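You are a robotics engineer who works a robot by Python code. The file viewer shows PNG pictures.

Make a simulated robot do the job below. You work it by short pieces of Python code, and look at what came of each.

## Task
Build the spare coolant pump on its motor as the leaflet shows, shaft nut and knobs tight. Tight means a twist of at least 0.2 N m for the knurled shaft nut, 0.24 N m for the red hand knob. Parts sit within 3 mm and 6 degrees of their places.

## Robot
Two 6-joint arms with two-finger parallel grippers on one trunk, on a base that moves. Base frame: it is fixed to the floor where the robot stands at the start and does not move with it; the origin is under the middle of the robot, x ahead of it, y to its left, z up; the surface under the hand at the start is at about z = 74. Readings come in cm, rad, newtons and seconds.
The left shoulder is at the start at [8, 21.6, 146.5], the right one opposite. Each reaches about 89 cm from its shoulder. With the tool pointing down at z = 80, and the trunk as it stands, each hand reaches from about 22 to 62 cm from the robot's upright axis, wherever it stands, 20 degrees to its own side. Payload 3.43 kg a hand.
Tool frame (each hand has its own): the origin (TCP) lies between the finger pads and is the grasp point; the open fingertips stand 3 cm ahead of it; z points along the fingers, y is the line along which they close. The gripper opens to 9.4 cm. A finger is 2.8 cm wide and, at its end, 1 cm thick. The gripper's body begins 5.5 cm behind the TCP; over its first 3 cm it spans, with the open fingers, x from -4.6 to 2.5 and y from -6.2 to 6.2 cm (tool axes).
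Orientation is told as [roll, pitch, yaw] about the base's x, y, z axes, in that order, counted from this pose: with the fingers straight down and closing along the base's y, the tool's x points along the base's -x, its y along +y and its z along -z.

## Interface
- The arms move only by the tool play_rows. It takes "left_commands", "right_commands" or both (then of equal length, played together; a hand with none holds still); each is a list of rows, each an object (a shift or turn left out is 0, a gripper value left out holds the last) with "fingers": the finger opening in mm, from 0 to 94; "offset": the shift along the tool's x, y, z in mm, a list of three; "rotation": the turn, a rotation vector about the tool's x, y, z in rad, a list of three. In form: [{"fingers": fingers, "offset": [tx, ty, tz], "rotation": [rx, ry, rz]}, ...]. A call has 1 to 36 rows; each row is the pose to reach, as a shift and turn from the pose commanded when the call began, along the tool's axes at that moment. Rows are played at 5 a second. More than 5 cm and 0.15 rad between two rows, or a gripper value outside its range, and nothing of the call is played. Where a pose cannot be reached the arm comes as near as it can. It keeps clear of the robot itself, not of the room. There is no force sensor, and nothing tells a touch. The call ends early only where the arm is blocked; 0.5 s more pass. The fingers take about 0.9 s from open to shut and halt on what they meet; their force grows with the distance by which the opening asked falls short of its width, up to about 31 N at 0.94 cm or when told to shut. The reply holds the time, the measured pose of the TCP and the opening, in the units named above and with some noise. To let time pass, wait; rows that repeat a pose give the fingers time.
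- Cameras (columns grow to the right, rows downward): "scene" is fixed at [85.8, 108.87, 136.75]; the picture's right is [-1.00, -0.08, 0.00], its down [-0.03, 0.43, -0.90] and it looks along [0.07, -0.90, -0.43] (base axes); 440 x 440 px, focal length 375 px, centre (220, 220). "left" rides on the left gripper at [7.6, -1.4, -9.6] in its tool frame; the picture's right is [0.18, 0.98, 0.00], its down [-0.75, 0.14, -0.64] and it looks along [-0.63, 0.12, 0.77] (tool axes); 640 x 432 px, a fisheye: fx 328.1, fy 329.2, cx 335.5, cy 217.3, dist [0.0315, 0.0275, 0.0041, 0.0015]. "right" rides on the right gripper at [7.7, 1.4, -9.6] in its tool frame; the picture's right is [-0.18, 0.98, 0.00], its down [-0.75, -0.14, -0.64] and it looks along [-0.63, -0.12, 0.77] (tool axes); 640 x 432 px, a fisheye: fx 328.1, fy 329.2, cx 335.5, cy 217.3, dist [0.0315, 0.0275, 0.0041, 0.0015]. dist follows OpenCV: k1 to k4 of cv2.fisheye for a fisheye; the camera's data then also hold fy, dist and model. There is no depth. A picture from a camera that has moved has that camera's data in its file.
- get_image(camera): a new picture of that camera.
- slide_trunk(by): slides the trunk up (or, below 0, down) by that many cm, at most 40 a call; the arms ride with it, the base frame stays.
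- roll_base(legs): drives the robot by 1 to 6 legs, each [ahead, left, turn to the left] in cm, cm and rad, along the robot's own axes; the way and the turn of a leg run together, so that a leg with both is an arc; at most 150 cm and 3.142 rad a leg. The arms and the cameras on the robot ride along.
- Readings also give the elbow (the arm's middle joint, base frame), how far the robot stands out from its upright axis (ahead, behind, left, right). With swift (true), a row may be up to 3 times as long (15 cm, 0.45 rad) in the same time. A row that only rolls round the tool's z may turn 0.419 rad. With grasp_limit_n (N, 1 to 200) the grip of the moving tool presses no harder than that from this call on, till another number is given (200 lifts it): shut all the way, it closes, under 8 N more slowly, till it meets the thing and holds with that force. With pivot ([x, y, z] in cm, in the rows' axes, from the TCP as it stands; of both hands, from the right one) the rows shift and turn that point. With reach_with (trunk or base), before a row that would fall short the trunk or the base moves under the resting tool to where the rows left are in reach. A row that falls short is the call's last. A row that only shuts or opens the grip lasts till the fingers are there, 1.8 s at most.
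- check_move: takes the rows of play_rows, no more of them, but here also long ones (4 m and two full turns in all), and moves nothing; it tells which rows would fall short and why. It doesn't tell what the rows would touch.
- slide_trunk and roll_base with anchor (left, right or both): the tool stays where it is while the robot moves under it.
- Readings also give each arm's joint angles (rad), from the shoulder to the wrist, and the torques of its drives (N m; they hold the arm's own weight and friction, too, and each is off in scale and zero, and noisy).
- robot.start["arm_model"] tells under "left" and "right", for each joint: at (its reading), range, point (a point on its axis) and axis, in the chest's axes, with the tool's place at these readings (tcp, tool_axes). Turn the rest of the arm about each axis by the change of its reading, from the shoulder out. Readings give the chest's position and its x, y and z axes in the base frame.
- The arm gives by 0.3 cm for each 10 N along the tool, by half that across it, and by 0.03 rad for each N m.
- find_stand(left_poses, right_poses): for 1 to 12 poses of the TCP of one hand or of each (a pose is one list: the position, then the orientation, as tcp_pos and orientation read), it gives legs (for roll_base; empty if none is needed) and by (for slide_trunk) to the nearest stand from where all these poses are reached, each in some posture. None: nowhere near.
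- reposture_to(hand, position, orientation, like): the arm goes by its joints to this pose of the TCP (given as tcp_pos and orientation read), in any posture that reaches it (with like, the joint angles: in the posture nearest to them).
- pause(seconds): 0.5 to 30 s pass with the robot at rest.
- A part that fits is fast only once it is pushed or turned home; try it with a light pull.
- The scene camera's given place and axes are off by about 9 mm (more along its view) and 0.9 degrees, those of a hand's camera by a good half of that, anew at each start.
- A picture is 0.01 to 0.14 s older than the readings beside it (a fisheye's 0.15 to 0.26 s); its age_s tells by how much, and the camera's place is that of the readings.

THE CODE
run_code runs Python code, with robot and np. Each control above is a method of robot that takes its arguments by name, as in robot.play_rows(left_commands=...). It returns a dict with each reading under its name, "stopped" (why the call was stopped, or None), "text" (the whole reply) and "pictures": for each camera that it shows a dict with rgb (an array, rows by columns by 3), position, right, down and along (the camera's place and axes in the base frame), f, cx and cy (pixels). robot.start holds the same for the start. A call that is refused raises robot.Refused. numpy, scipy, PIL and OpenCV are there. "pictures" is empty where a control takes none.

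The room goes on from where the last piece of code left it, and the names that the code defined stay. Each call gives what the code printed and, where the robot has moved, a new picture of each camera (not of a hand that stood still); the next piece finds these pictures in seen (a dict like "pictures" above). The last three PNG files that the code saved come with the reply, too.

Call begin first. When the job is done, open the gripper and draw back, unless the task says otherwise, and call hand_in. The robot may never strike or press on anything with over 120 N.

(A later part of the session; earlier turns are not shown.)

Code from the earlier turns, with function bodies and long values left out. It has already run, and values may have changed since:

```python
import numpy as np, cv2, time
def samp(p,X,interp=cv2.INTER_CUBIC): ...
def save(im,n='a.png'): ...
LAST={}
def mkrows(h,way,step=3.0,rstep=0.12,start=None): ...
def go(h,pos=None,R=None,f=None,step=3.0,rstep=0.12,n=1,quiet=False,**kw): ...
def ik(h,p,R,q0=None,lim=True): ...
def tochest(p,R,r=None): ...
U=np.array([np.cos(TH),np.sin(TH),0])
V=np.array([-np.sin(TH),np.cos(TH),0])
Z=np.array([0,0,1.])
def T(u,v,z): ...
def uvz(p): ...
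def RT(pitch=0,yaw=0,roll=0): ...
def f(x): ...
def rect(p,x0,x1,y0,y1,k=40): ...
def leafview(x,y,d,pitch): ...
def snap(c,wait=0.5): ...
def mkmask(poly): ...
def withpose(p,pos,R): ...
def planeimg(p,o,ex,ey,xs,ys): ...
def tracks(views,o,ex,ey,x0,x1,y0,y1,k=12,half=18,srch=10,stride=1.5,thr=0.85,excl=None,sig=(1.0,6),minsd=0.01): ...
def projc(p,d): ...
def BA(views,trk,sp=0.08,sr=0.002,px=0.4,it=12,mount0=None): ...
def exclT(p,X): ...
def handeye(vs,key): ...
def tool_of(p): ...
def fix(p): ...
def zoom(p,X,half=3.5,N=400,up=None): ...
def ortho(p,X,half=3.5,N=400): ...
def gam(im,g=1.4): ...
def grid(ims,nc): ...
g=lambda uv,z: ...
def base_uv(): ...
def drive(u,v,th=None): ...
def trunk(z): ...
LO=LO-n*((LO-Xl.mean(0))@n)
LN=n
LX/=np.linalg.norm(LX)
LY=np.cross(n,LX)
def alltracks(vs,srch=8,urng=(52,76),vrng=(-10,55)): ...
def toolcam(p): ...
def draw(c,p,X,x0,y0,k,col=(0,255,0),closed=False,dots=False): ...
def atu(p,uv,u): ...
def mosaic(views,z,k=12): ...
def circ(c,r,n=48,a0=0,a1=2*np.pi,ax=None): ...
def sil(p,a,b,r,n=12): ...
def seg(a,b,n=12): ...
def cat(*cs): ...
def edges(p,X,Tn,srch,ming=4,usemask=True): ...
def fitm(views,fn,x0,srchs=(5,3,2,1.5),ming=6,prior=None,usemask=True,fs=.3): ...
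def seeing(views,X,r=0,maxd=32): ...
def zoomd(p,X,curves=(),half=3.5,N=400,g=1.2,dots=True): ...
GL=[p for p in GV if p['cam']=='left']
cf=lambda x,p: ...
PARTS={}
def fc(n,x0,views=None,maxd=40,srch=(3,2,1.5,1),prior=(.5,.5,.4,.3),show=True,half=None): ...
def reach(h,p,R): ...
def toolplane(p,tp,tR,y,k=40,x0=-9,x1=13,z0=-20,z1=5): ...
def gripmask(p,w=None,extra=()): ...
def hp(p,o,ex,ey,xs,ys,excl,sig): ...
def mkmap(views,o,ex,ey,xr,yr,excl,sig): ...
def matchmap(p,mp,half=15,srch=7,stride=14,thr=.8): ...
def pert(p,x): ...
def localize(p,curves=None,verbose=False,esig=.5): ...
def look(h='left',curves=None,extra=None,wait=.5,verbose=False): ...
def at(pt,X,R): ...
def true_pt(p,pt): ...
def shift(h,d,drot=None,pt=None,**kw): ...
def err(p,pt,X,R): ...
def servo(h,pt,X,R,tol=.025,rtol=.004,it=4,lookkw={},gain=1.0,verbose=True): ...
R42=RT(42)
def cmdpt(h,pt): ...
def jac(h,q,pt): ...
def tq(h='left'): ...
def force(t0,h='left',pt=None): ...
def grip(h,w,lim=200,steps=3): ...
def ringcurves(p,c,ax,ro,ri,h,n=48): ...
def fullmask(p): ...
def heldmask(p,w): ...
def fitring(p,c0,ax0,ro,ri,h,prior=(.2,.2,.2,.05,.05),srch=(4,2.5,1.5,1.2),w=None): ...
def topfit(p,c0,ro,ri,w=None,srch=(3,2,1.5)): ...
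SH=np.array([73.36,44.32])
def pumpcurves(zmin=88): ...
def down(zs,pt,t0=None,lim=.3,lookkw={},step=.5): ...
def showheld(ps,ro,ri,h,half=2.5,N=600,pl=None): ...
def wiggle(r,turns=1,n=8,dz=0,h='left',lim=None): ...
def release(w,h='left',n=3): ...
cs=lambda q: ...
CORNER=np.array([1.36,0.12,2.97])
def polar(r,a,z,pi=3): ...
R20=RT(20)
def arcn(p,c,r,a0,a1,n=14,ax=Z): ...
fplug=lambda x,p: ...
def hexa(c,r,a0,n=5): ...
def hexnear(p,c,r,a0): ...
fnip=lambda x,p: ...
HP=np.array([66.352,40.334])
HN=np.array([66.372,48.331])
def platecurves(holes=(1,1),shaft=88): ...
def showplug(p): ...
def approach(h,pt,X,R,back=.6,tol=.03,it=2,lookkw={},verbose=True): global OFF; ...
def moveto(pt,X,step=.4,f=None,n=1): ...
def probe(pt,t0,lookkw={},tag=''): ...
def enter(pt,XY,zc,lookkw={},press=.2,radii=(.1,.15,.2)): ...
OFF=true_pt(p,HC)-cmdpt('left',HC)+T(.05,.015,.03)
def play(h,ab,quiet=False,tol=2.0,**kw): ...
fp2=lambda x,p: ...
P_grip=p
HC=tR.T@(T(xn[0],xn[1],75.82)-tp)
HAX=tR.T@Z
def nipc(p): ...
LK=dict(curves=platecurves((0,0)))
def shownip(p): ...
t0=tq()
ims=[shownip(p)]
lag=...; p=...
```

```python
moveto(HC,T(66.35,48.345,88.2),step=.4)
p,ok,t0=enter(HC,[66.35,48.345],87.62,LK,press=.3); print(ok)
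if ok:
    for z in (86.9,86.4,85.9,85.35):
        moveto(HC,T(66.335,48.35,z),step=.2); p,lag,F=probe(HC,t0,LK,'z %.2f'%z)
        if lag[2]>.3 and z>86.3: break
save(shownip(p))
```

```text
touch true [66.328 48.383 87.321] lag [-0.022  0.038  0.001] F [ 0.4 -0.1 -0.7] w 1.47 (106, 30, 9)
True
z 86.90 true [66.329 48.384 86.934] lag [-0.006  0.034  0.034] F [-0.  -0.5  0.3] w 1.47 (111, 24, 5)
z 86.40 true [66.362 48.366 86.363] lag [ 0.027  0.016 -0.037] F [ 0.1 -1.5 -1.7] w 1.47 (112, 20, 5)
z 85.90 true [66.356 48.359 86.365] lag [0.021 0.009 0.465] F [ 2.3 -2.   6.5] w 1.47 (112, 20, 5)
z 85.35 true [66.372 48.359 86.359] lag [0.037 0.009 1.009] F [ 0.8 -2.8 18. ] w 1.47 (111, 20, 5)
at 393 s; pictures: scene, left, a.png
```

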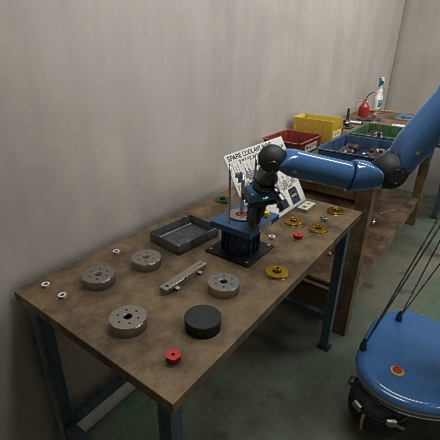

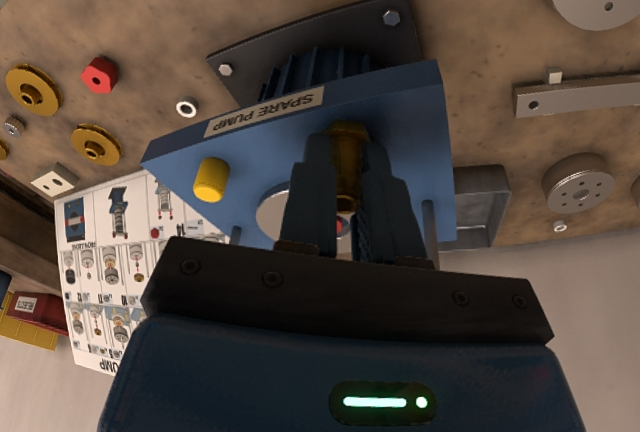

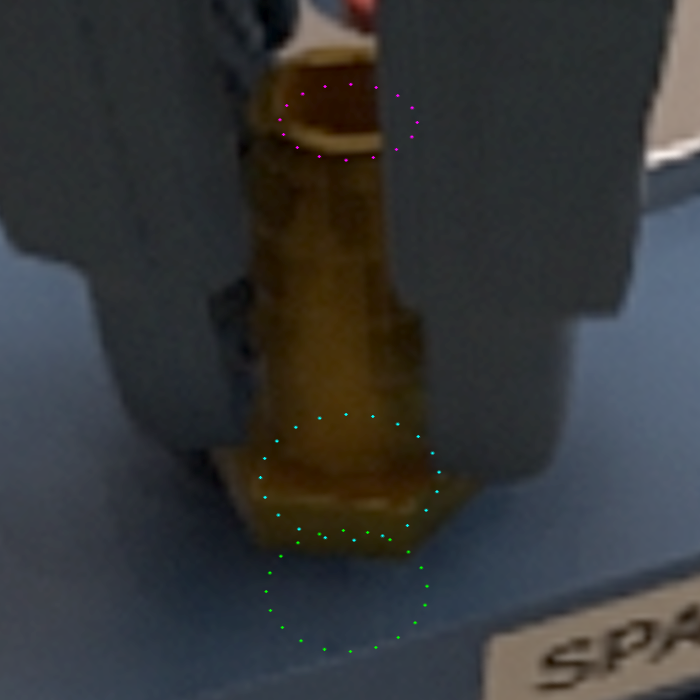

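```python
moveto(HC,T(66.345,48.35,86.3),step=.4)
release(32); shift('left',Z*6,step=1)
go('left',at(CORNER,T(60,42,92),R20),R20)
p=look(verbose=True,curves=platecurves((0,0)))
fn2=lambda x,p: cat(sil(p,T(x[0],x[1],87.7),T(x[0],x[1],89.9),.846,12),circ(T(x[0],x[1],90.5+x[2]),.53,20))
print(fitm([p],fn2,[*HN,0],(3,2,1.5),prior=(.02,.02,.3),ming=3))
save(zoomd(p,T(67,44.3,88),[fn2([*HN,0],p),fp2([*HP,0],p)],7,1000,1.3))
lib11=r'''
def boxpts(x,y,z,s=.7):
    ax=[np.linspace(a,b,max(2,int(abs(b-a)/s)+2)) for a,b in(x,y,z)]
    G=np.stack(np.meshgrid(*ax,indexing='ij'),-1); m=np.ones(G.shape[:3],bool); m[1:-1,1:-1,1:-1]=False; return G[m]
def handpts(w):
    P={}
    P['tip']=np.vstack([boxpts((-1.4,1.4),(.12+s*w/2,.12+s*(w/2+1)),(.5,3),.4) for s in(-1,1)])
    P['finger']=np.vstack([boxpts((-1.5,1.5),(.12+s*w/2,.12+s*(w/2+1.5)),(-5.5,.5),.5) for s in(-1,1)])
    P['body']=np.vstack([boxpts((-2.5,2.5),(-6.1,6.3),(-11.5,-5.5)),boxpts((-4.6,-2.5),(-5,5),(-11,-6.3))])
    a=np.linspace(0,2*np.pi,30); P['wrist']=np.vstack([np.c_[r*np.cos(a),r*np.sin(a),a*0+z] for z,r in[(-12,3.8),(-13,3.8),(-14,3.9),(-15,4),(-16,4.4),(-17,4.8),(-18,5.3),(-19,5.6),(-20.5,5.8),(-22,5.6),(-24,4.6),(-26,2)]])
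    P['cam']=np.vstack([boxpts((6.9,10.1),(-3.4,-.2),(-13.2,-9.8)),boxpts((3,7),(-2.4,0),(-14.5,-12),1)])
    return P
OBS={}
def sdf(o,X):
    if o[0]=='box':
        lo,hi=np.array(o[1]),np.array(o[2]); d=np.maximum(lo-X,X-hi)
    elif o[0]=='cyl':
        d=np.c_[np.hypot(X[:,0]-o[1],X[:,1]-o[2])-o[3],np.maximum(o[4]-X[:,2],X[:,2]-o[5])]
    elif o[0]=='leaf':
        W=X[:,0:1]*U+X[:,1:2]*V+X[:,2:3]*Z-LO; Y=np.c_[W@LX,W@LY,W@LN]; d=np.maximum(np.array([-.3,0,-1])-Y,Y-np.array([42.5,30.6,0]))
    return np.linalg.norm(np.maximum(d,0),axis=1)+np.minimum(d.max(1),0)
def clear(p,R,w,skip=(),arm=False,top=4):
    out=[]; P={k:uvz(p+v@R.T) for k,v in handpts(w).items()}
    for n,o in OBS.items():
        if n in skip: continue
        d,k=min((sdf(o,X).min(),k) for k,X in P.items() if not(n=='table' and k in('tip','finger')))
        out.append((round(float(d),1),n,k))
    return sorted(out)[:top]
'''
open('lib11.py','w').write(lib11); exec(lib11)
OBS.update(table=('box',(50.5,-12,70),(108.5,101,74)),wall=('box',(108.5,-50,0),(130,200,200)),leaf=('leaf',),bench=('box',(47,-100,0),(110,-13,89)),bins=('box',(51,-100,88),(110,-16,100)),
  mbase=('box',(64.3,35.9,74),(82,53.2,75)),motor=('cyl',73.36,44.32,6.8,74,85),plate=('box',(64.35,35.3,84.5),(80,53.35,86.5)),seat=('cyl',73.36,44.32,4.5,86,87.3),
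  shaft=('cyl',73.36,44.32,.6,86,101),rodL=('cyl',73.36,51.52,.4,86,105.6),rodR=('cyl',73.36,37.12,.4,86,105.6),plug=('cyl',*HP,.9,86,88.6),nip=('cyl',*HN,1.0,86,90.6),
  tray=('box',(85.5,37,74),(103.5,61,78)),bar=('box',(74,60.3,74),(79,78.3,76)),holder=('box',(68,-6.5,74),(72.5,3,75.8)),knob1=('cyl',61.26,25.26,1.8,74,76),knob2=('cyl',57.79,94.12,1.8,74,76))
for n in('ch1','ch2','ch3','ch4','cap','nut','sp1','sp2','sp3','sp4'): x=PARTS[n]; OBS[n]=('cyl',x[0],x[1],x[3],74,x[2])
for n in('impA','impB','impC','impD'): x=PARTS[n]; OBS[n]=('cyl',x[0],x[1],3.5,74,76)
s=PARTS['sp1']
for ya in(0,20,30,40,50):
    R=RT(42,ya); X=at(CORNER,T(s[0],s[1],74.15),R); print(ya,clear(X,R,3.2,('sp1',))); reach('left',X,R)
print(clear(at(CORNER,T(*SH,87.4),R42),R42,3.2,('seat',),top=6))
```

```text
left t=398.6 pos [73.21  3.94 95.23] rpy [ 0.002 -0.352 -0.551] w 3.17 err [-0.067 -0.046 -0.026] [ 0.    -0.003  0.003] j [ 0.545  0.152  0.     1.911  0.18  -1.754 -0.482]
loc (166, 330, 14) d [ 0.059  0.07  -0.006] [ 0.19   1.611 -0.494] sd [0.008 0.006 0.007] res 0.06564597450548604
(array([66.389, 48.284,  0.   ]), np.float64(0.1957432163938396), 10)
0 [(-0.2, 'plate', 'body'), (2.3, 'mbase', 'finger'), (3.4, 'knob1', 'finger'), (3.4, 'plug', 'body')]
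left [ 0.256  0.028  0.     1.36   0.269 -0.689 -0.401] 0.0
20 [(0.7, 'plate', 'body'), (2.3, 'mbase', 'tip'), (3.7, 'knob1', 'body'), (3.7, 'leaf', 'tip')]
left [ 0.111  0.028  0.     1.36  -0.253 -0.685  0.376] 0.0
30 [(1.3, 'plate', 'body'), (2.2, 'mbase', 'tip'), (3.0, 'impB', 'cam'), (3.5, 'leaf', 'tip')]
left [ 0.044  0.055  0.     1.329 -0.462 -0.765  0.715] 0.0
40 [(1.9, 'impB', 'cam'), (2.1, 'plate', 'body'), (2.2, 'mbase', 'tip'), (3.3, 'leaf', 'tip')]
left [-0.013  0.098  0.     1.277 -0.606 -0.874  0.989] 0.0
50 [(1.9, 'impB', 'cam'), (2.2, 'mbase', 'tip'), (2.9, 'plate', 'body'), (3.3, 'leaf', 'tip')]
left [-0.058  0.155  0.     1.204 -0.696 -0.993  1.213] 0.0
[(0.9, 'plate', 'tip'), (1.0, 'shaft', 'tip'), (2.3, 'nip', 'finger'), (2.3, 'rodR', 'body'), (2.4, 'motor', 'tip'), (2.5, 'rodL', 'body')]
at 399 s; pictures: scene, left, a.png
```

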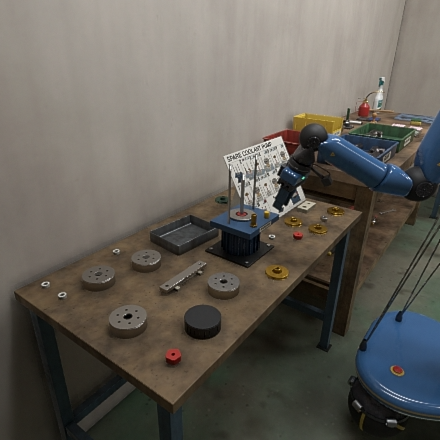

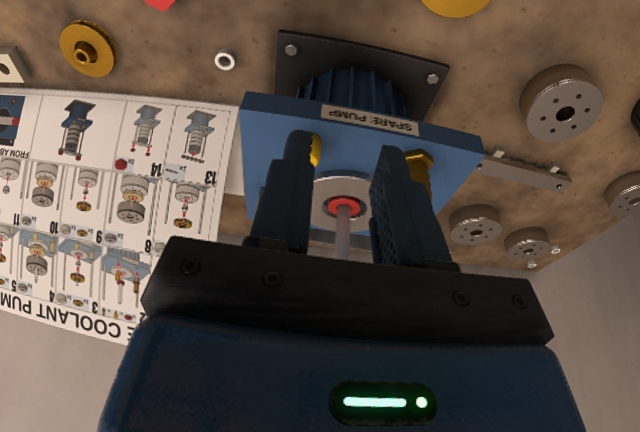

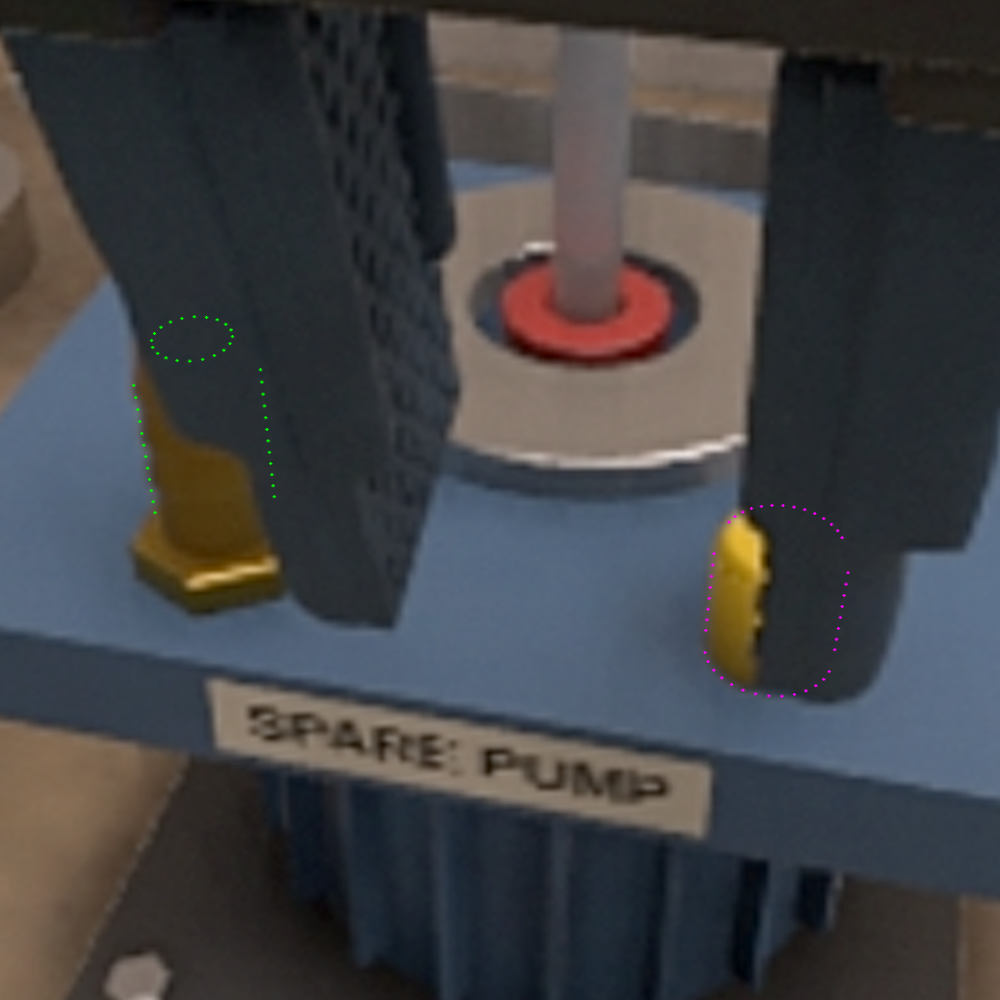

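```python
lib12=r'''
def safe(way,w,skip=(),mind=.8,h='left',step=2.5,doit=True,f=None,rstep=.12):
    ab=mkrows(h,way,step=1.0,rstep=.1); worst=min((clear(p,R,w,skip,top=1)[0]+(i,) for i,(p,R,_) in enumerate(ab)))
    q=LAST[h+'_joint angles']; emax=0; j6=9
    for p,R,_ in ab[::4]+ab[-1:]:
        q,e=ik(h,*tochest(p,R),q); emax=max(emax,e); j6=min(j6,abs(q[5]))
    print('  clearance',worst,'of',len(ab),'ik',round(emax,2),'min|j6|',round(j6,2))
    assert worst[0]>=mind and emax<.05,'unsafe'
    if doit:
        rows=mkrows(h,way,step=step,rstep=rstep)
        if f is not None: rows=[(a,b,f) for a,b,_ in rows]
        play(h,rows,quiet=True)
def W(u,v,z,R,pt=None): return (at(CORNER if pt is None else pt,T(u,v,z),R),R)
def straddle(name,XY,zc,R,w,hover=2.2,tol=.04,mind=.5):
    X=T(*XY,zc); p=look(); e,_=err(p,CORNER,X+Z*hover,R); print('  hover err',uvz(e),p['npts'])
    assert np.linalg.norm(e)<.6
    shift('left',e-Z*(hover-.6),step=.6); p=look(); e,_=err(p,CORNER,X+Z*.6,R); shift('left',e-Z*.6,step=.3)
    return approach('left',CORNER,X,R,tol=tol)
def take(name,XY,wpart,z0=74.03,lift=2.5):
    global HC,HAX,P_grip
    grip('left',wpart); p=look(); P_grip=p; tp,tR=tool_of(p)
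    HC=tR.T@(T(*XY,z0+.02)-tp); print('  held at',HC); HC[1]=.12; HAX=tR.T@Z
    shift('left',Z*lift,step=.6); OBS.pop(name,None); return look()
def heldring(p,ro,ri,h,extra=(),half=None,N=600):
    c=true_pt(p,HC); ax=tool_of(p)[1]@HAX
    return zoomd(p,c+ax*h/2,[ringcurves(p,c+ax*h,ax,ro,ri,h)]+list(extra),half or ro*1.3+.6,N,1.4)
'''
open('lib12.py','w').write(lib12); exec(lib12)
R=RT(42,40); s=PARTS['sp1']; XY=np.array([68.785,30.631])
safe([W(58,30,90,RT(30,20)),W(63,25.8,82,R),W(67.5,29.6,77.5,R),W(*XY,76.3,R)],3.2,('sp1',),f=32)
p=straddle('sp1',XY,74.12,R,3.2); P_before=p
save(zoomd(p,T(*XY,74.5),[ringcurves(p,T(*XY,75.02),Z,1.05,.63,1.0)],2.5,700,1.4))
```

```text
clearance (2.2, 'plate', 'body', 34) of 35 ik 0.0 min|j6| 0.94
  hover err [-0.005  0.052 -0.052] (46, 97, 0)
  appr [ 0.046 -0.003 -0.009] [1.054 5.179 0.491] (35, 72, 0)
  appr [-0.047  0.035  0.005] [0.787 4.292 0.079] (35, 71, 0)
  appr [ 0.005 -0.039 -0.021] [1.58  4.964 1.196] (34, 72, 0)
at 409 s; pictures: scene, left, a.png
```

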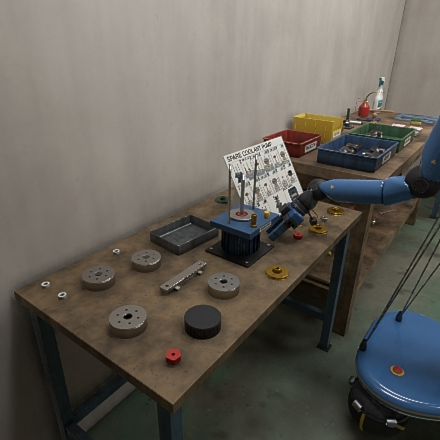

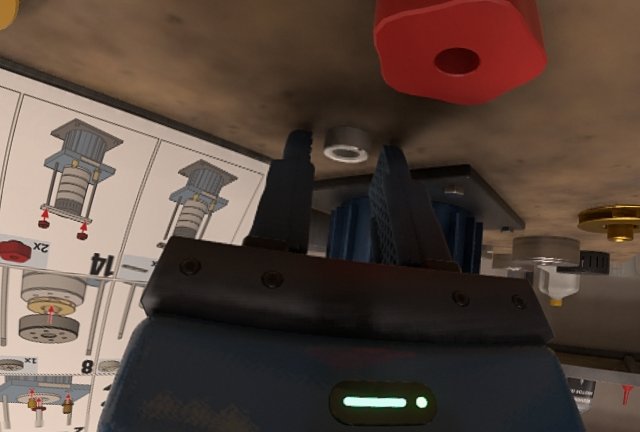

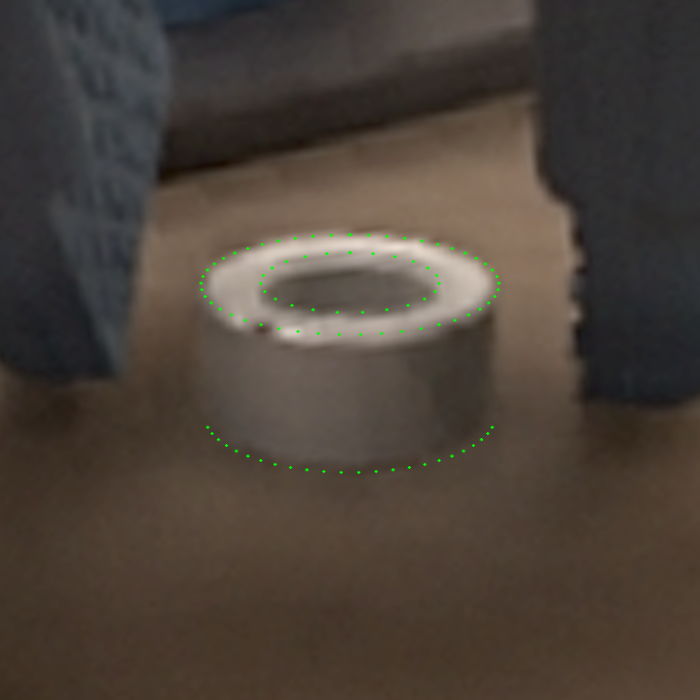

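```python
p=take('sp1',XY,21,lift=1.5)
ims=[heldring(P_grip,1.05,.63,1.0),heldring(p,1.05,.63,1.0)]
R=RT(42,40)
safe([W(63,25.8,82,R,HC),W(60,32,98,RT(42,20),HC),W(64,44.3,103,R42,HC),W(*SH,102.6,R42,HC)],2.1)
LK=dict(curves=pumpcurves(91))
SHX=np.array([73.355,44.31])
p=look(**LK); e,_=err(p,HC,T(*SHX,101.5),R42); shift('left',e,step=.5)
p=approach('left',HC,T(*SHX,101.4),R42,lookkw=LK,tol=.03)
ims.append(heldring(p,1.05,.63,1.0,[pumpcurves()(p)],half=3)); save(grid(ims,3))
```

```text
width 2.02
  held at [1.41  0.11  2.979]
  clearance (1.7, 'shaft', 'tip', 52) of 53 ik 0.0 min|j6| 0.94
  appr [ 0.017 -0.011 -0.053] [ 0.713 -2.441 -0.214] (17, 155, 91)
at 419 s; pictures: scene, left, a.png
```

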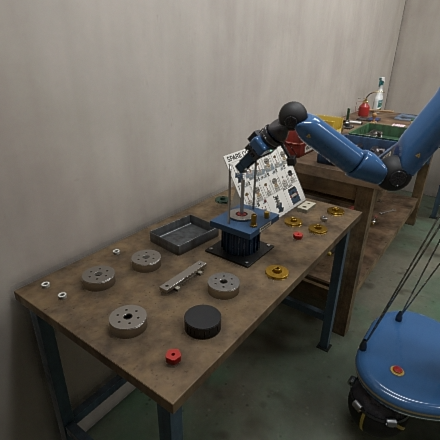

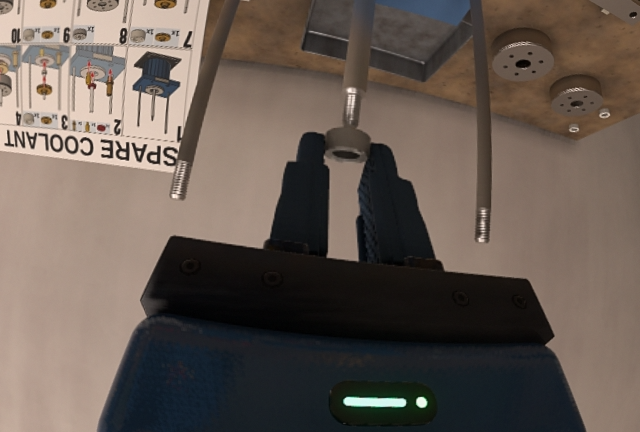

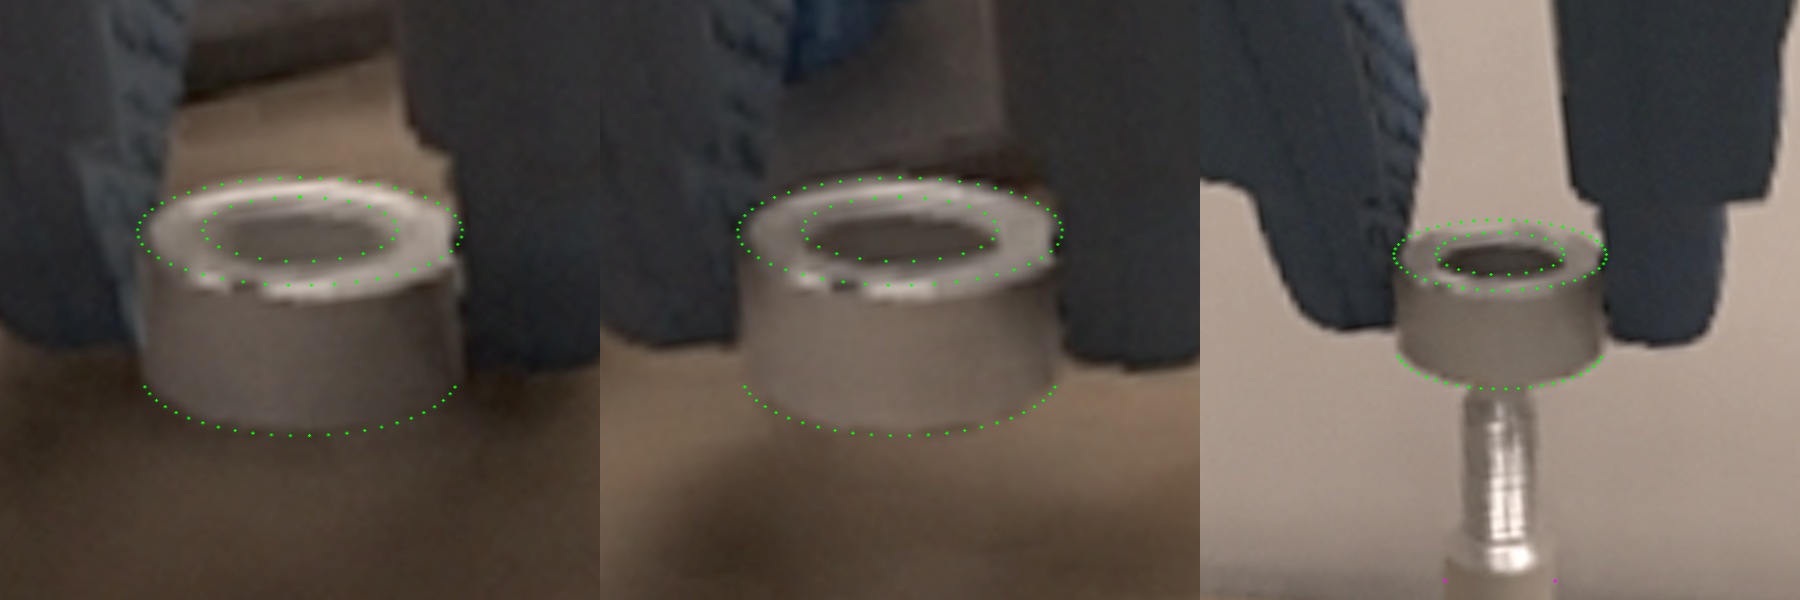

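```python
lib13=r'''
def slide(zs,zseat,LK,lim=.22,over=.15):
    global OFF
    t0=tq(); XY=uvz(cmdpt('left',HC)+OFF)[:2]
    for z in zs:
        moveto(HC,T(*XY,z),step=.5); p,lag,F=probe(HC,t0,LK,'z %.2f'%z)
        if lag[2]>lim: print('HELD UP'); return p,False
        OFF=OFF+Z*lag[2]*.7; t0=tq()
    moveto(HC,T(*XY,zseat-over),step=.2); p,lag,F=probe(HC,t0,LK,'seat')
    return p,True
def steps(z0,z1,d=2.2): 
    n=max(1,int(np.ceil((z0-z1)/d))); return list(np.linspace(z0,z1,n+1))
'''
open('lib13.py','w').write(lib13); exec(lib13)
LK=dict(curves=pumpcurves(99))
moveto(HC,T(*SHX,100.3)); p,lag,F=probe(HC,tq(),LK,'on stud')
assert lag[2]<.2
p,ok,t0=enter(HC,SHX,99.15,LK,press=.25)
if ok: p,ok=slide([98.4]+steps(97.4,87.7),87.3,LK)
save(heldring(p,1.05,.63,1.0,[pumpcurves()(p)],half=3,N=700))
```

```text
on stud true [ 73.327  44.275 100.334] lag [-0.028 -0.035  0.034] F [ 0.6  0.1 -0.4] w 2.02 (21, 167, 73)
touch true [73.305 44.313 98.968] lag [-0.05   0.003  0.068] F [0.5 0.2 0.3] w 2.02 (24, 162, 80)
z 98.40 true [73.333 44.311 98.473] lag [-0.022  0.001  0.073] F [-0.4 -0.1 -0.5] w 2.02 (25, 171, 84)
z 97.40 true [73.326 44.307 97.416] lag [-0.029 -0.003  0.016] F [ 0.3  0.1 -0.1] w 2.02 (26, 175, 80)
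z 95.46 true [73.328 44.305 95.438] lag [-0.027 -0.005 -0.022] F [-0.   0.2  0.1] w 2.02 (23, 186, 76)
z 93.52 true [73.348 44.293 93.484] lag [-0.007 -0.017 -0.036] F [ 0.6  0.1 -0.4] w 2.02 (17, 178, 66)
z 91.58 true [73.298 44.309 91.631] lag [-0.057 -0.001  0.051] F [2.2 1.7 0.1] w 2.02 (9, 186, 53)
z 89.64 true [73.296 44.305 89.628] lag [-0.059 -0.005 -0.012] F [-0.2  0.2 -0.5] w 2.02 (1, 186, 43)
z 87.70 true [73.342 44.293 87.69 ] lag [-0.013 -0.017 -0.01 ] F [-2.  -2.1  0.5] w 2.02 (0, 170, 32)
seat true [73.333 44.292 87.339] lag [-0.022 -0.018  0.189] F [-1.1  0.1  5. ] w 2.02 (0, 168, 28)
at 435 s; pictures: scene, left, a.png
```

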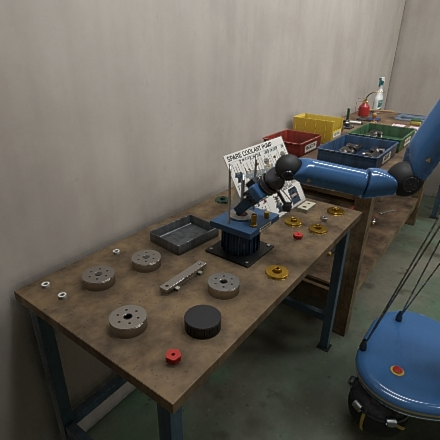

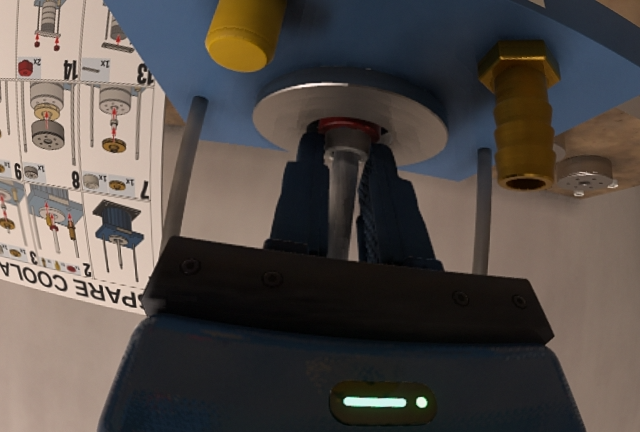

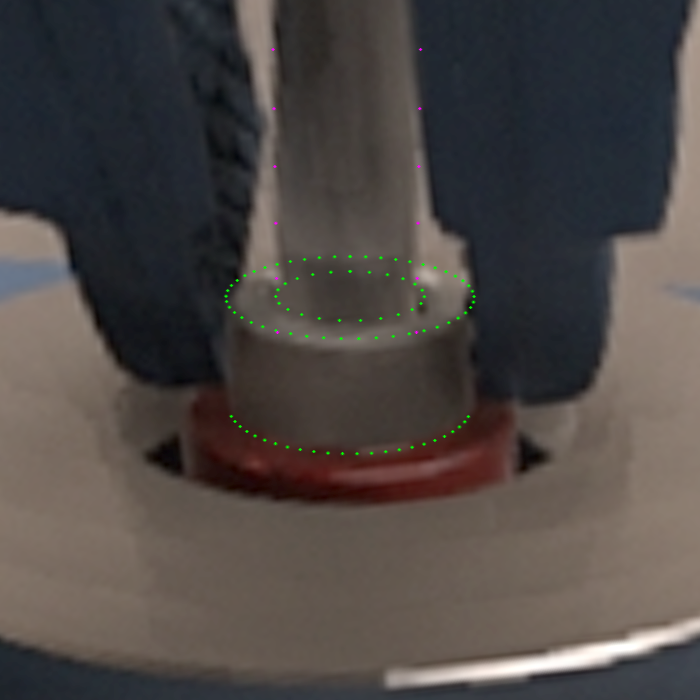

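```python
def letgo(w,up=1.0):
    shift('left',Z*.15); release(w); shift('left',Z*up,step=.5)
letgo(34,1.5)
safe([W(69,44.3,93,R42),W(62,42,95,R42)],3.4,('seat',),mind=.7)
pcheck=look(curves=pumpcurves(91))
ims=[zoomd(pcheck,T(*SH,88),[circ(T(*SH,88.3),1.05,24)],3,600,1.4)]
R=RT(42,-30); XY=PARTS['impA'][:2]
safe([W(58,25,90,RT(42,-10)),W(57,-3,82,R),W(*XY,77.2,R)],7.9,('impA',),f=79)
p=look(); 
print(fitm([p],lambda x,p:circ(T(x[0],x[1],75.0),x[2]),[*XY,3.45],(3,2,1.5)))
p=straddle('impA',XY,74.12,R,7.9,hover=3.08); P_before=p
ims.append(zoomd(p,T(*XY,74.5),[ringcurves(p,T(*XY,75.0),Z,3.45,0,1.0),circ(T(*XY,76),1.0,20)],5,600,1.4)); save(grid(ims,2))
```

```text
clearance (1.1, 'shaft', 'tip', 0) of 14 ik 0.0 min|j6| 1.18
  clearance (1.6, 'bench', 'tip', 54) of 55 ik 0.0 min|j6| 0.77
(array([59.061, -6.037,  3.486]), np.float64(0.1511583921092166), 47)
  hover err [ 0.02  -0.038  0.015] (36, 84, 0)
  appr [ 0.074  0.084 -0.027] [-2.015  0.086 -1.423] (11, 62, 0)
  appr [-0.039 -0.046 -0.063] [-2.349 -0.258 -1.739] (12, 61, 0)
  appr [-0.053 -0.026 -0.027] [-2.237 -0.552 -1.955] (11, 60, 0)
at 453 s; pictures: scene, left, a.png
```

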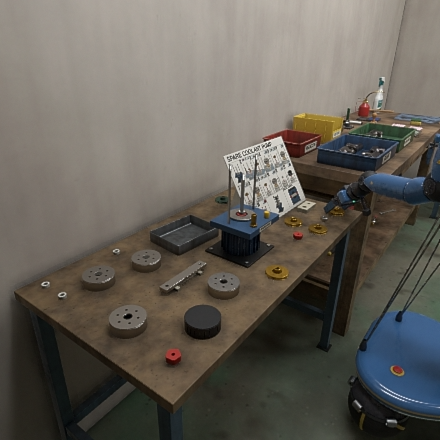

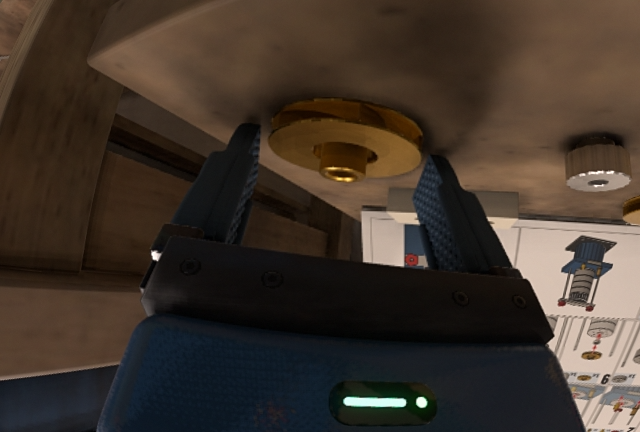

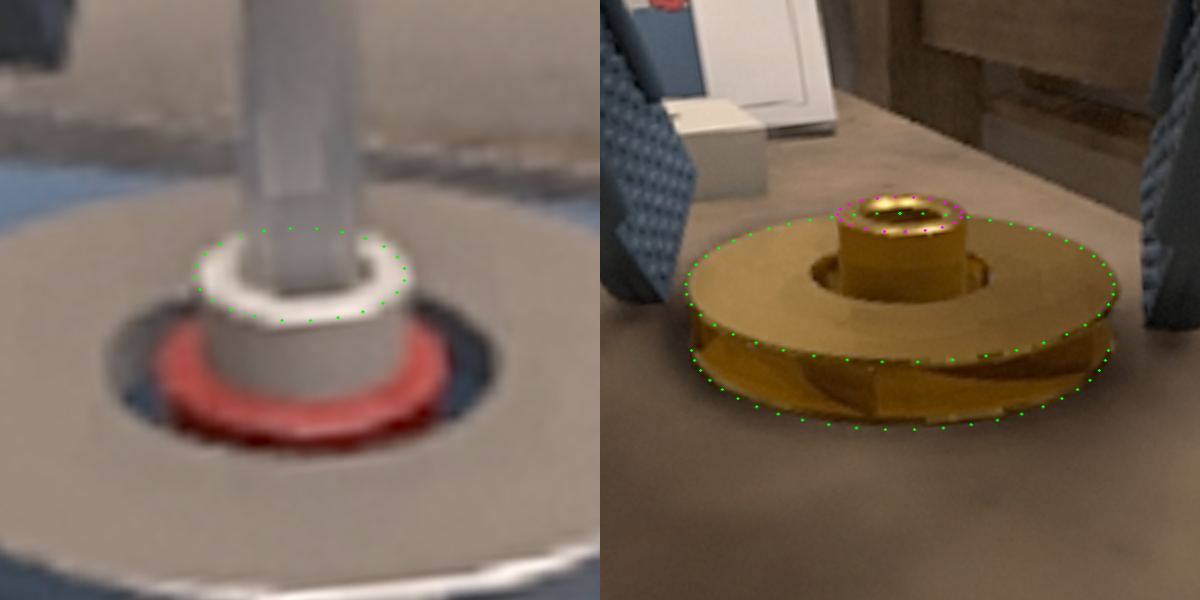

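```python
XY=np.array([59.09,-6.06])
p=take('impA',XY,69,lift=2)
def impfit(p,c=None,ax=None,mask=True):
    if c is None: c=true_pt(p,HC); ax=tool_of(p)[1]@HAX
    tR=tool_of(p)[1]; fw=np.cross(tR[:,1],Z); fw/=np.linalg.norm(fw); lf=np.cross(Z,fw)
    def mk(x): a=ax+fw*x[3]+lf*x[4]; a/=np.linalg.norm(a); return c+fw*x[0]+lf*x[1]+Z*x[2],a
    def fn(x,q):
        cc,a=mk(x); return cat(arcn(q,cc+a*.96,3.47,-np.pi,np.pi,72,a),arcn(q,cc+a*1.97,1.0,-np.pi,np.pi,24,a),sil(q,cc+a*1.1,cc+a*1.8,1.0,5))
    q=dict(p); q['mask']=heldmask(p,LAST['left_gripper_width']+.2)
    x,e,k=fitm([q],fn,np.zeros(5),(4,2.5,1.5,1.2),prior=(.2,.2,.2,.05,.05),ming=5); print('  fit fwd,left,up,tiltf,tiltl',x,round(e,2),k)
    return x,fn(x,p)
x0,_=impfit(P_before,T(*XY,74.03),Z); x1,_=impfit(P_grip); x2,cv=impfit(p)
save(grid([heldring(P_grip,3.47,0,.96),heldring(p,3.47,0,.96,[cv])],2))
```

```text
width 6.81
  held at [1.371 0.06  3.034]
  fit fwd,left,up,tiltf,tiltl [ 0.101 -0.033  0.023  0.001  0.001] 0.19 81
  fit fwd,left,up,tiltf,tiltl [ 0.169 -0.01   0.031  0.007  0.004] 0.19 83
  fit fwd,left,up,tiltf,tiltl [ 0.156 -0.017  0.042  0.007  0.004] 0.15 82
at 457 s; pictures: scene, left, a.png
```

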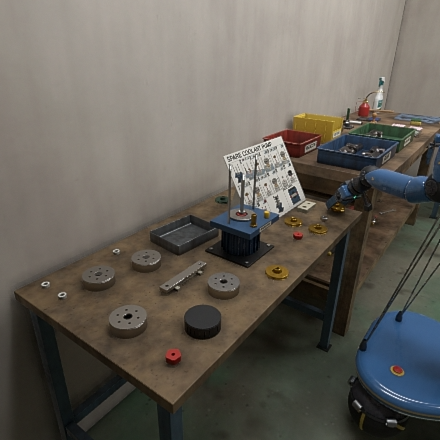

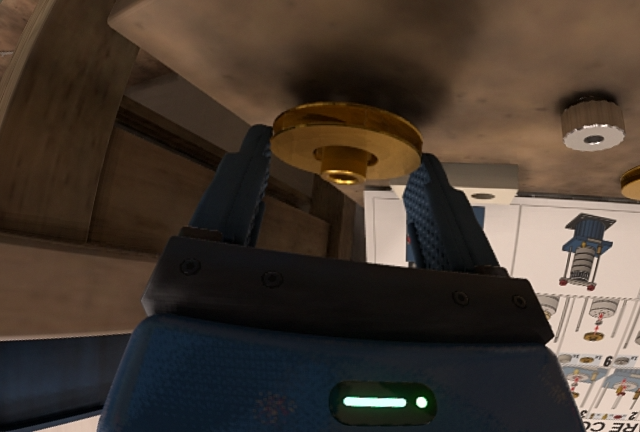

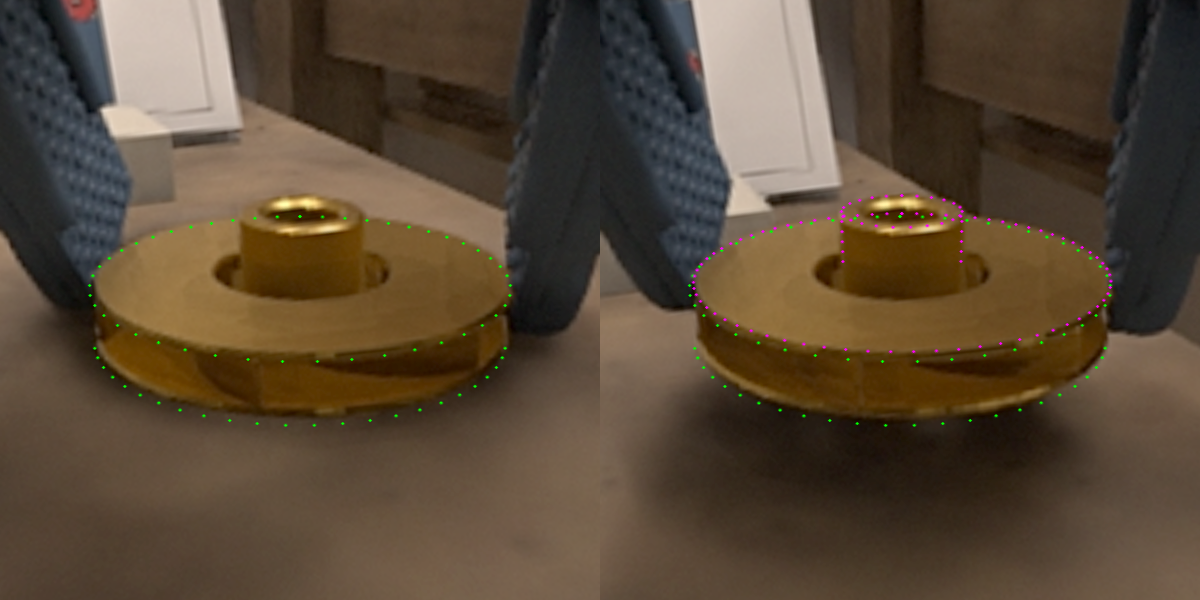

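```python
def nudgeHC(p,f=0,l=0,u=0):
    global HC
    tR=tool_of(p)[1]; fw=np.cross(tR[:,1],Z); fw/=np.linalg.norm(fw); HC=HC+tR.T@(fw*f+np.cross(Z,fw)*l+Z*u)
nudgeHC(p,.04,0,.03)
R=RT(42,-30)
safe([W(57,-2,84,R,HC),W(58,25,98,RT(42,-10),HC),W(64,44.3,103,R42,HC),W(*SH,102.6,R42,HC)],6.9)
def pumplk(r,h,zmin=99):
    a=np.linspace(0,2*np.pi,16); e1=np.cross(HAX,[0,1,0]); e1/=np.linalg.norm(e1); e2=np.cross(HAX,e1)
    ring=r*(np.cos(a)[:,None]*e1+np.sin(a)[:,None]*e2)
    return dict(curves=pumpcurves(zmin),extra=np.vstack([HC+ring,HC+ring+HAX*h]))
LK=pumplk(3.5,2,91)
p=look(**LK); e,_=err(p,HC,T(*SHX,101.5),R42); shift('left',e,step=.5)
p=approach('left',HC,T(*SHX,101.4),R42,lookkw=LK,tol=.03)
impfit(p)
ims=[heldring(p,3.47,0,.96,[pumpcurves()(p)])]
moveto(HC,T(*SHX,100.3)); p,lag,F=probe(HC,tq(),LK,'on stud')
assert lag[2]<.2
LK=pumplk(3.5,2,99)
p,ok,t0=enter(HC,SHX,99.15,LK,press=.25); print(ok)
ims.append(heldring(p,3.47,0,.96,[pumpcurves()(p)])); save(grid(ims,2))
```

```text
clearance (1.9, 'rodL', 'finger', 71) of 72 ik 0.0 min|j6| 0.76
  appr [-0.032  0.034 -0.162] [-0.069 -4.311  5.165] (17, 165, 91)
  appr [-0.045 -0.031 -0.025] [-0.133 -4.005  4.975] (18, 159, 88)
  appr [-0.034 -0.022 -0.076] [-0.359 -4.134  4.999] (18, 162, 90)
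  fit fwd,left,up,tiltf,tiltl [ 0.188 -0.002 -0.02   0.005  0.003] 0.16 86
on stud true [ 73.36   44.267 100.261] lag [ 0.005 -0.043 -0.039] F [ 0.7  0.2 -0.4] w 6.81 (21, 167, 96)
touch true [73.289 44.318 98.958] lag [-0.066  0.008  0.058] F [-2.3  1.5 -0.6] w 6.81 (25, 173, 75)
True
at 474 s; pictures: scene, left, a.png
```

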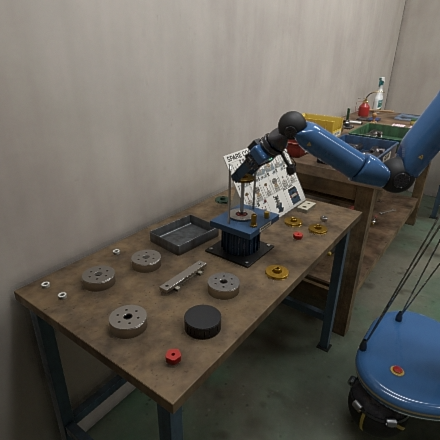

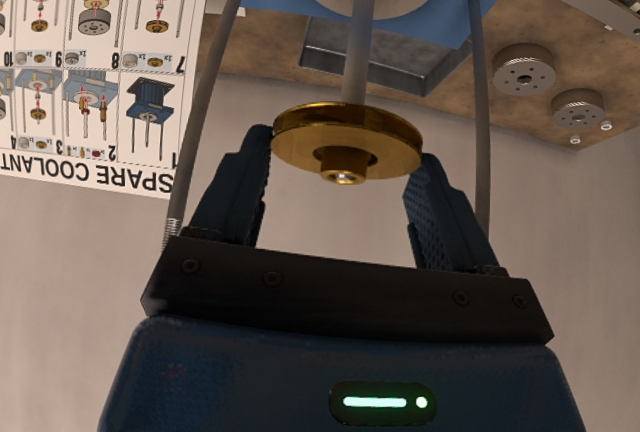

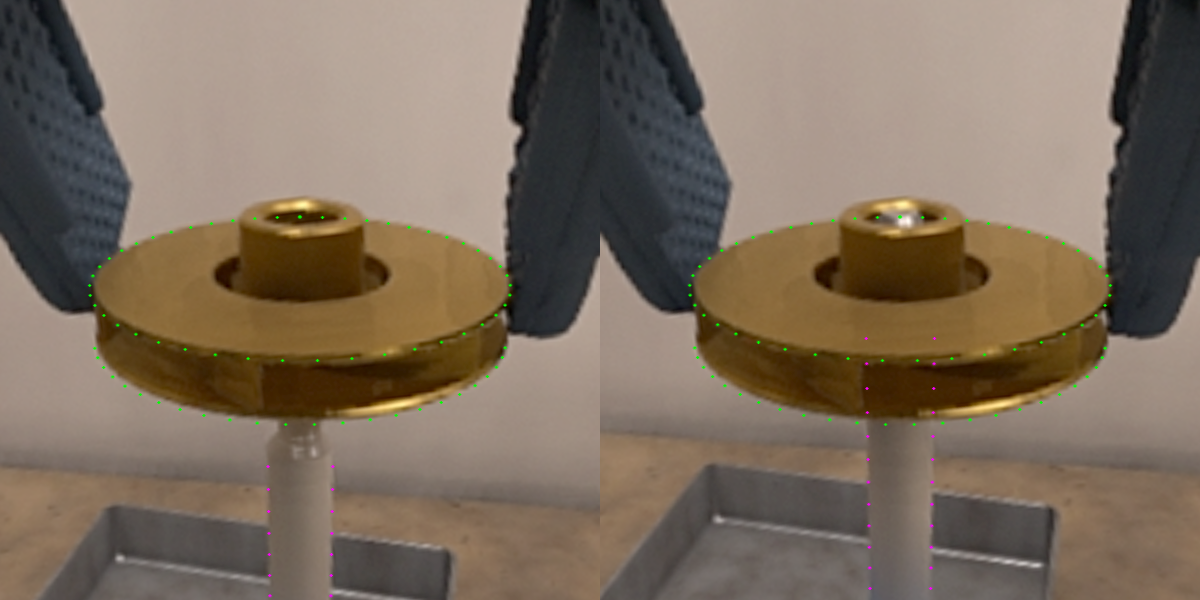

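```python
print(clear(at(CORNER,T(*SH,88.3),R42),R42,7.9,('seat',),top=5)); print(clear(at(CORNER,T(*SH,87.8),R42),R42,9.4,('seat',),top=5))
shift('left',T(-.04,0,0))
p,ok=slide([98.3,97.3]+steps(96,88.7),88.3,LK)
impfit(p)
save(heldring(p,3.47,0,.96,[pumpcurves()(p)],N=700))
```

```text
[(1.2, 'shaft', 'body'), (1.4, 'rodL', 'finger'), (1.4, 'rodR', 'finger'), (1.8, 'plate', 'tip'), (2.8, 'nip', 'finger')]
[(0.6, 'rodL', 'finger'), (0.6, 'rodR', 'finger'), (1.2, 'shaft', 'body'), (1.3, 'plate', 'tip'), (2.5, 'nip', 'finger')]
z 98.30 true [73.283 44.301 98.437] lag [-0.032 -0.009  0.137] F [0.9 0.1 0.8] w 6.81 (26, 173, 75)
z 97.30 true [73.271 44.293 97.344] lag [-0.044 -0.017  0.044] F [-0.4  0.1  0.3] w 6.81 (26, 183, 71)
z 96.00 true [73.266 44.29  95.98 ] lag [-0.049 -0.02  -0.02 ] F [0.5 0.4 0.5] w 6.81 (24, 188, 66)
z 94.17 true [73.266 44.286 94.188] lag [-0.049 -0.024  0.013] F [-0.5 -0.  -0.3] w 6.81 (18, 188, 61)
z 92.35 true [73.26  44.286 92.343] lag [-0.055 -0.024 -0.007] F [0.8 0.7 0.4] w 6.81 (13, 188, 50)
z 90.53 true [73.265 44.289 90.576] lag [-0.05  -0.021  0.051] F [ 0.1 -0.1  0.1] w 6.81 (7, 183, 38)
z 88.70 true [73.264 44.28  88.602] lag [-0.051 -0.03  -0.098] F [ 0.2  0.2 -1.3] w 6.81 (0, 175, 25)
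seat true [73.271 44.288 88.343] lag [-0.044 -0.022  0.193] F [ 0.4 -0.8  3. ] w 6.81 (0, 178, 26)
  fit fwd,left,up,tiltf,tiltl [ 0.164 -0.005 -0.01   0.006  0.003] 0.14 84
at 486 s; pictures: scene, left, a.png
```

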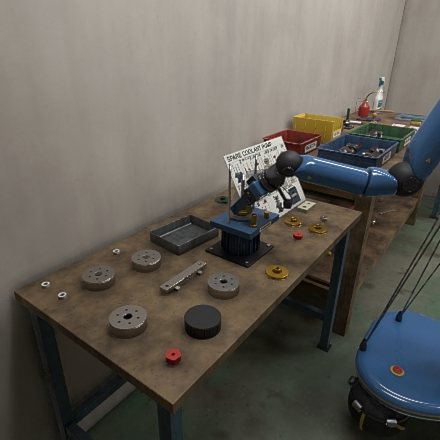

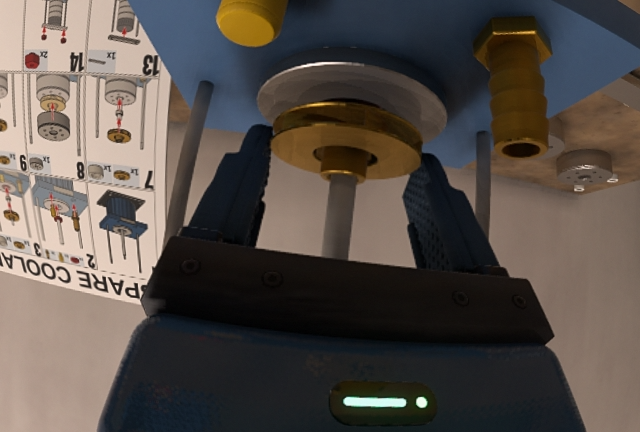

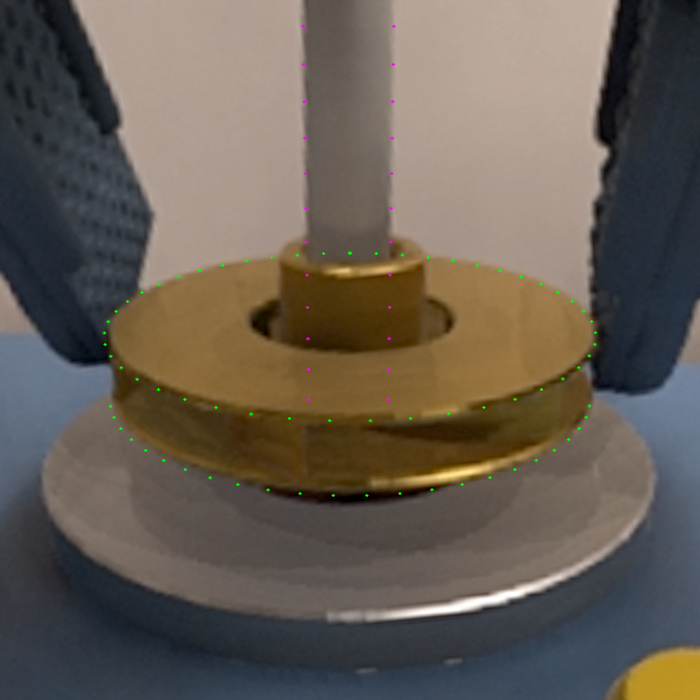

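```python
letgo(79,1.2)
OBS['stack']=('cyl',*SH,3.5,87,89.3); OBS['hub']=('cyl',*SH,1.05,87,90.3)
safe([W(70,44.3,94,R42),W(60,42,96,R42)],7.9,('seat',),mind=.3)
pcheck=look(curves=pumpcurves(91))
save(zoomd(pcheck,T(*SH,88.5),[circ(T(*SH,89.3),3.47,36),circ(T(*SH,90.3),1,16)],6,700,1.4))
def holeang(views,XY,z):
    a=np.linspace(0,2*np.pi,360,endpoint=False); out=[]
    for p in views:
        best=None
        for r in(2.5,2.6,2.7,2.8,2.9,3.0):
            X=T(*XY,z)+r*(np.cos(a)[:,None]*V-np.sin(a)[:,None]*U)
            g=np.log(samp(p,X[None])[0].mean(1)+5); c=(-g*np.exp(6j*a)).mean()
            if best is None or abs(c)>abs(best[0]): best=(c,r)
        out.append((round(float(np.degrees(np.angle(best[0])/6)),1),best[1],round(float(abs(best[0])),3)))
    return out
for n in('ch1','ch2','ch3','ch4'): print(n,holeang(seeing(GL,T(*PARTS[n][:3]),3,34),PARTS[n][:2],77.02))
go('left',*W(52,28,94,R42))
drive(14,34)
```

```text
clearance (1.0, 'stack', 'tip', 0) of 17 ik 0.0 min|j6| 1.2
ch1 [(-25.0, 2.5, 0.41), (-25.3, 2.6, 0.236)]
ch2 [(-3.0, 2.6, 0.321), (-6.0, 2.5, 0.393)]
ch3 [(-15.2, 2.6, 0.218), (-15.4, 2.6, 0.258), (-14.6, 2.6, 0.123)]
ch4 [(-16.1, 2.6, 0.168), (-16.5, 2.6, 0.248), (-15.9, 2.6, 0.159)]
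left t=493.7 pos [58.16 -3.2  97.15] rpy [ 0.002 -0.732 -0.558] w 7.93 err [ 0.098 -0.125  0.033] [ 0.002  0.    -0.004] j [ 0.339 -0.443  0.     2.409  0.236 -1.269 -0.33 ]
base (array([ 14.063,  33.781, 138.08 ]), np.float64(-0.5521332257016877)) [42.2, 40.4, 38.2, 59.4]
at 497 s; pictures: scene, right, left, a.png
```

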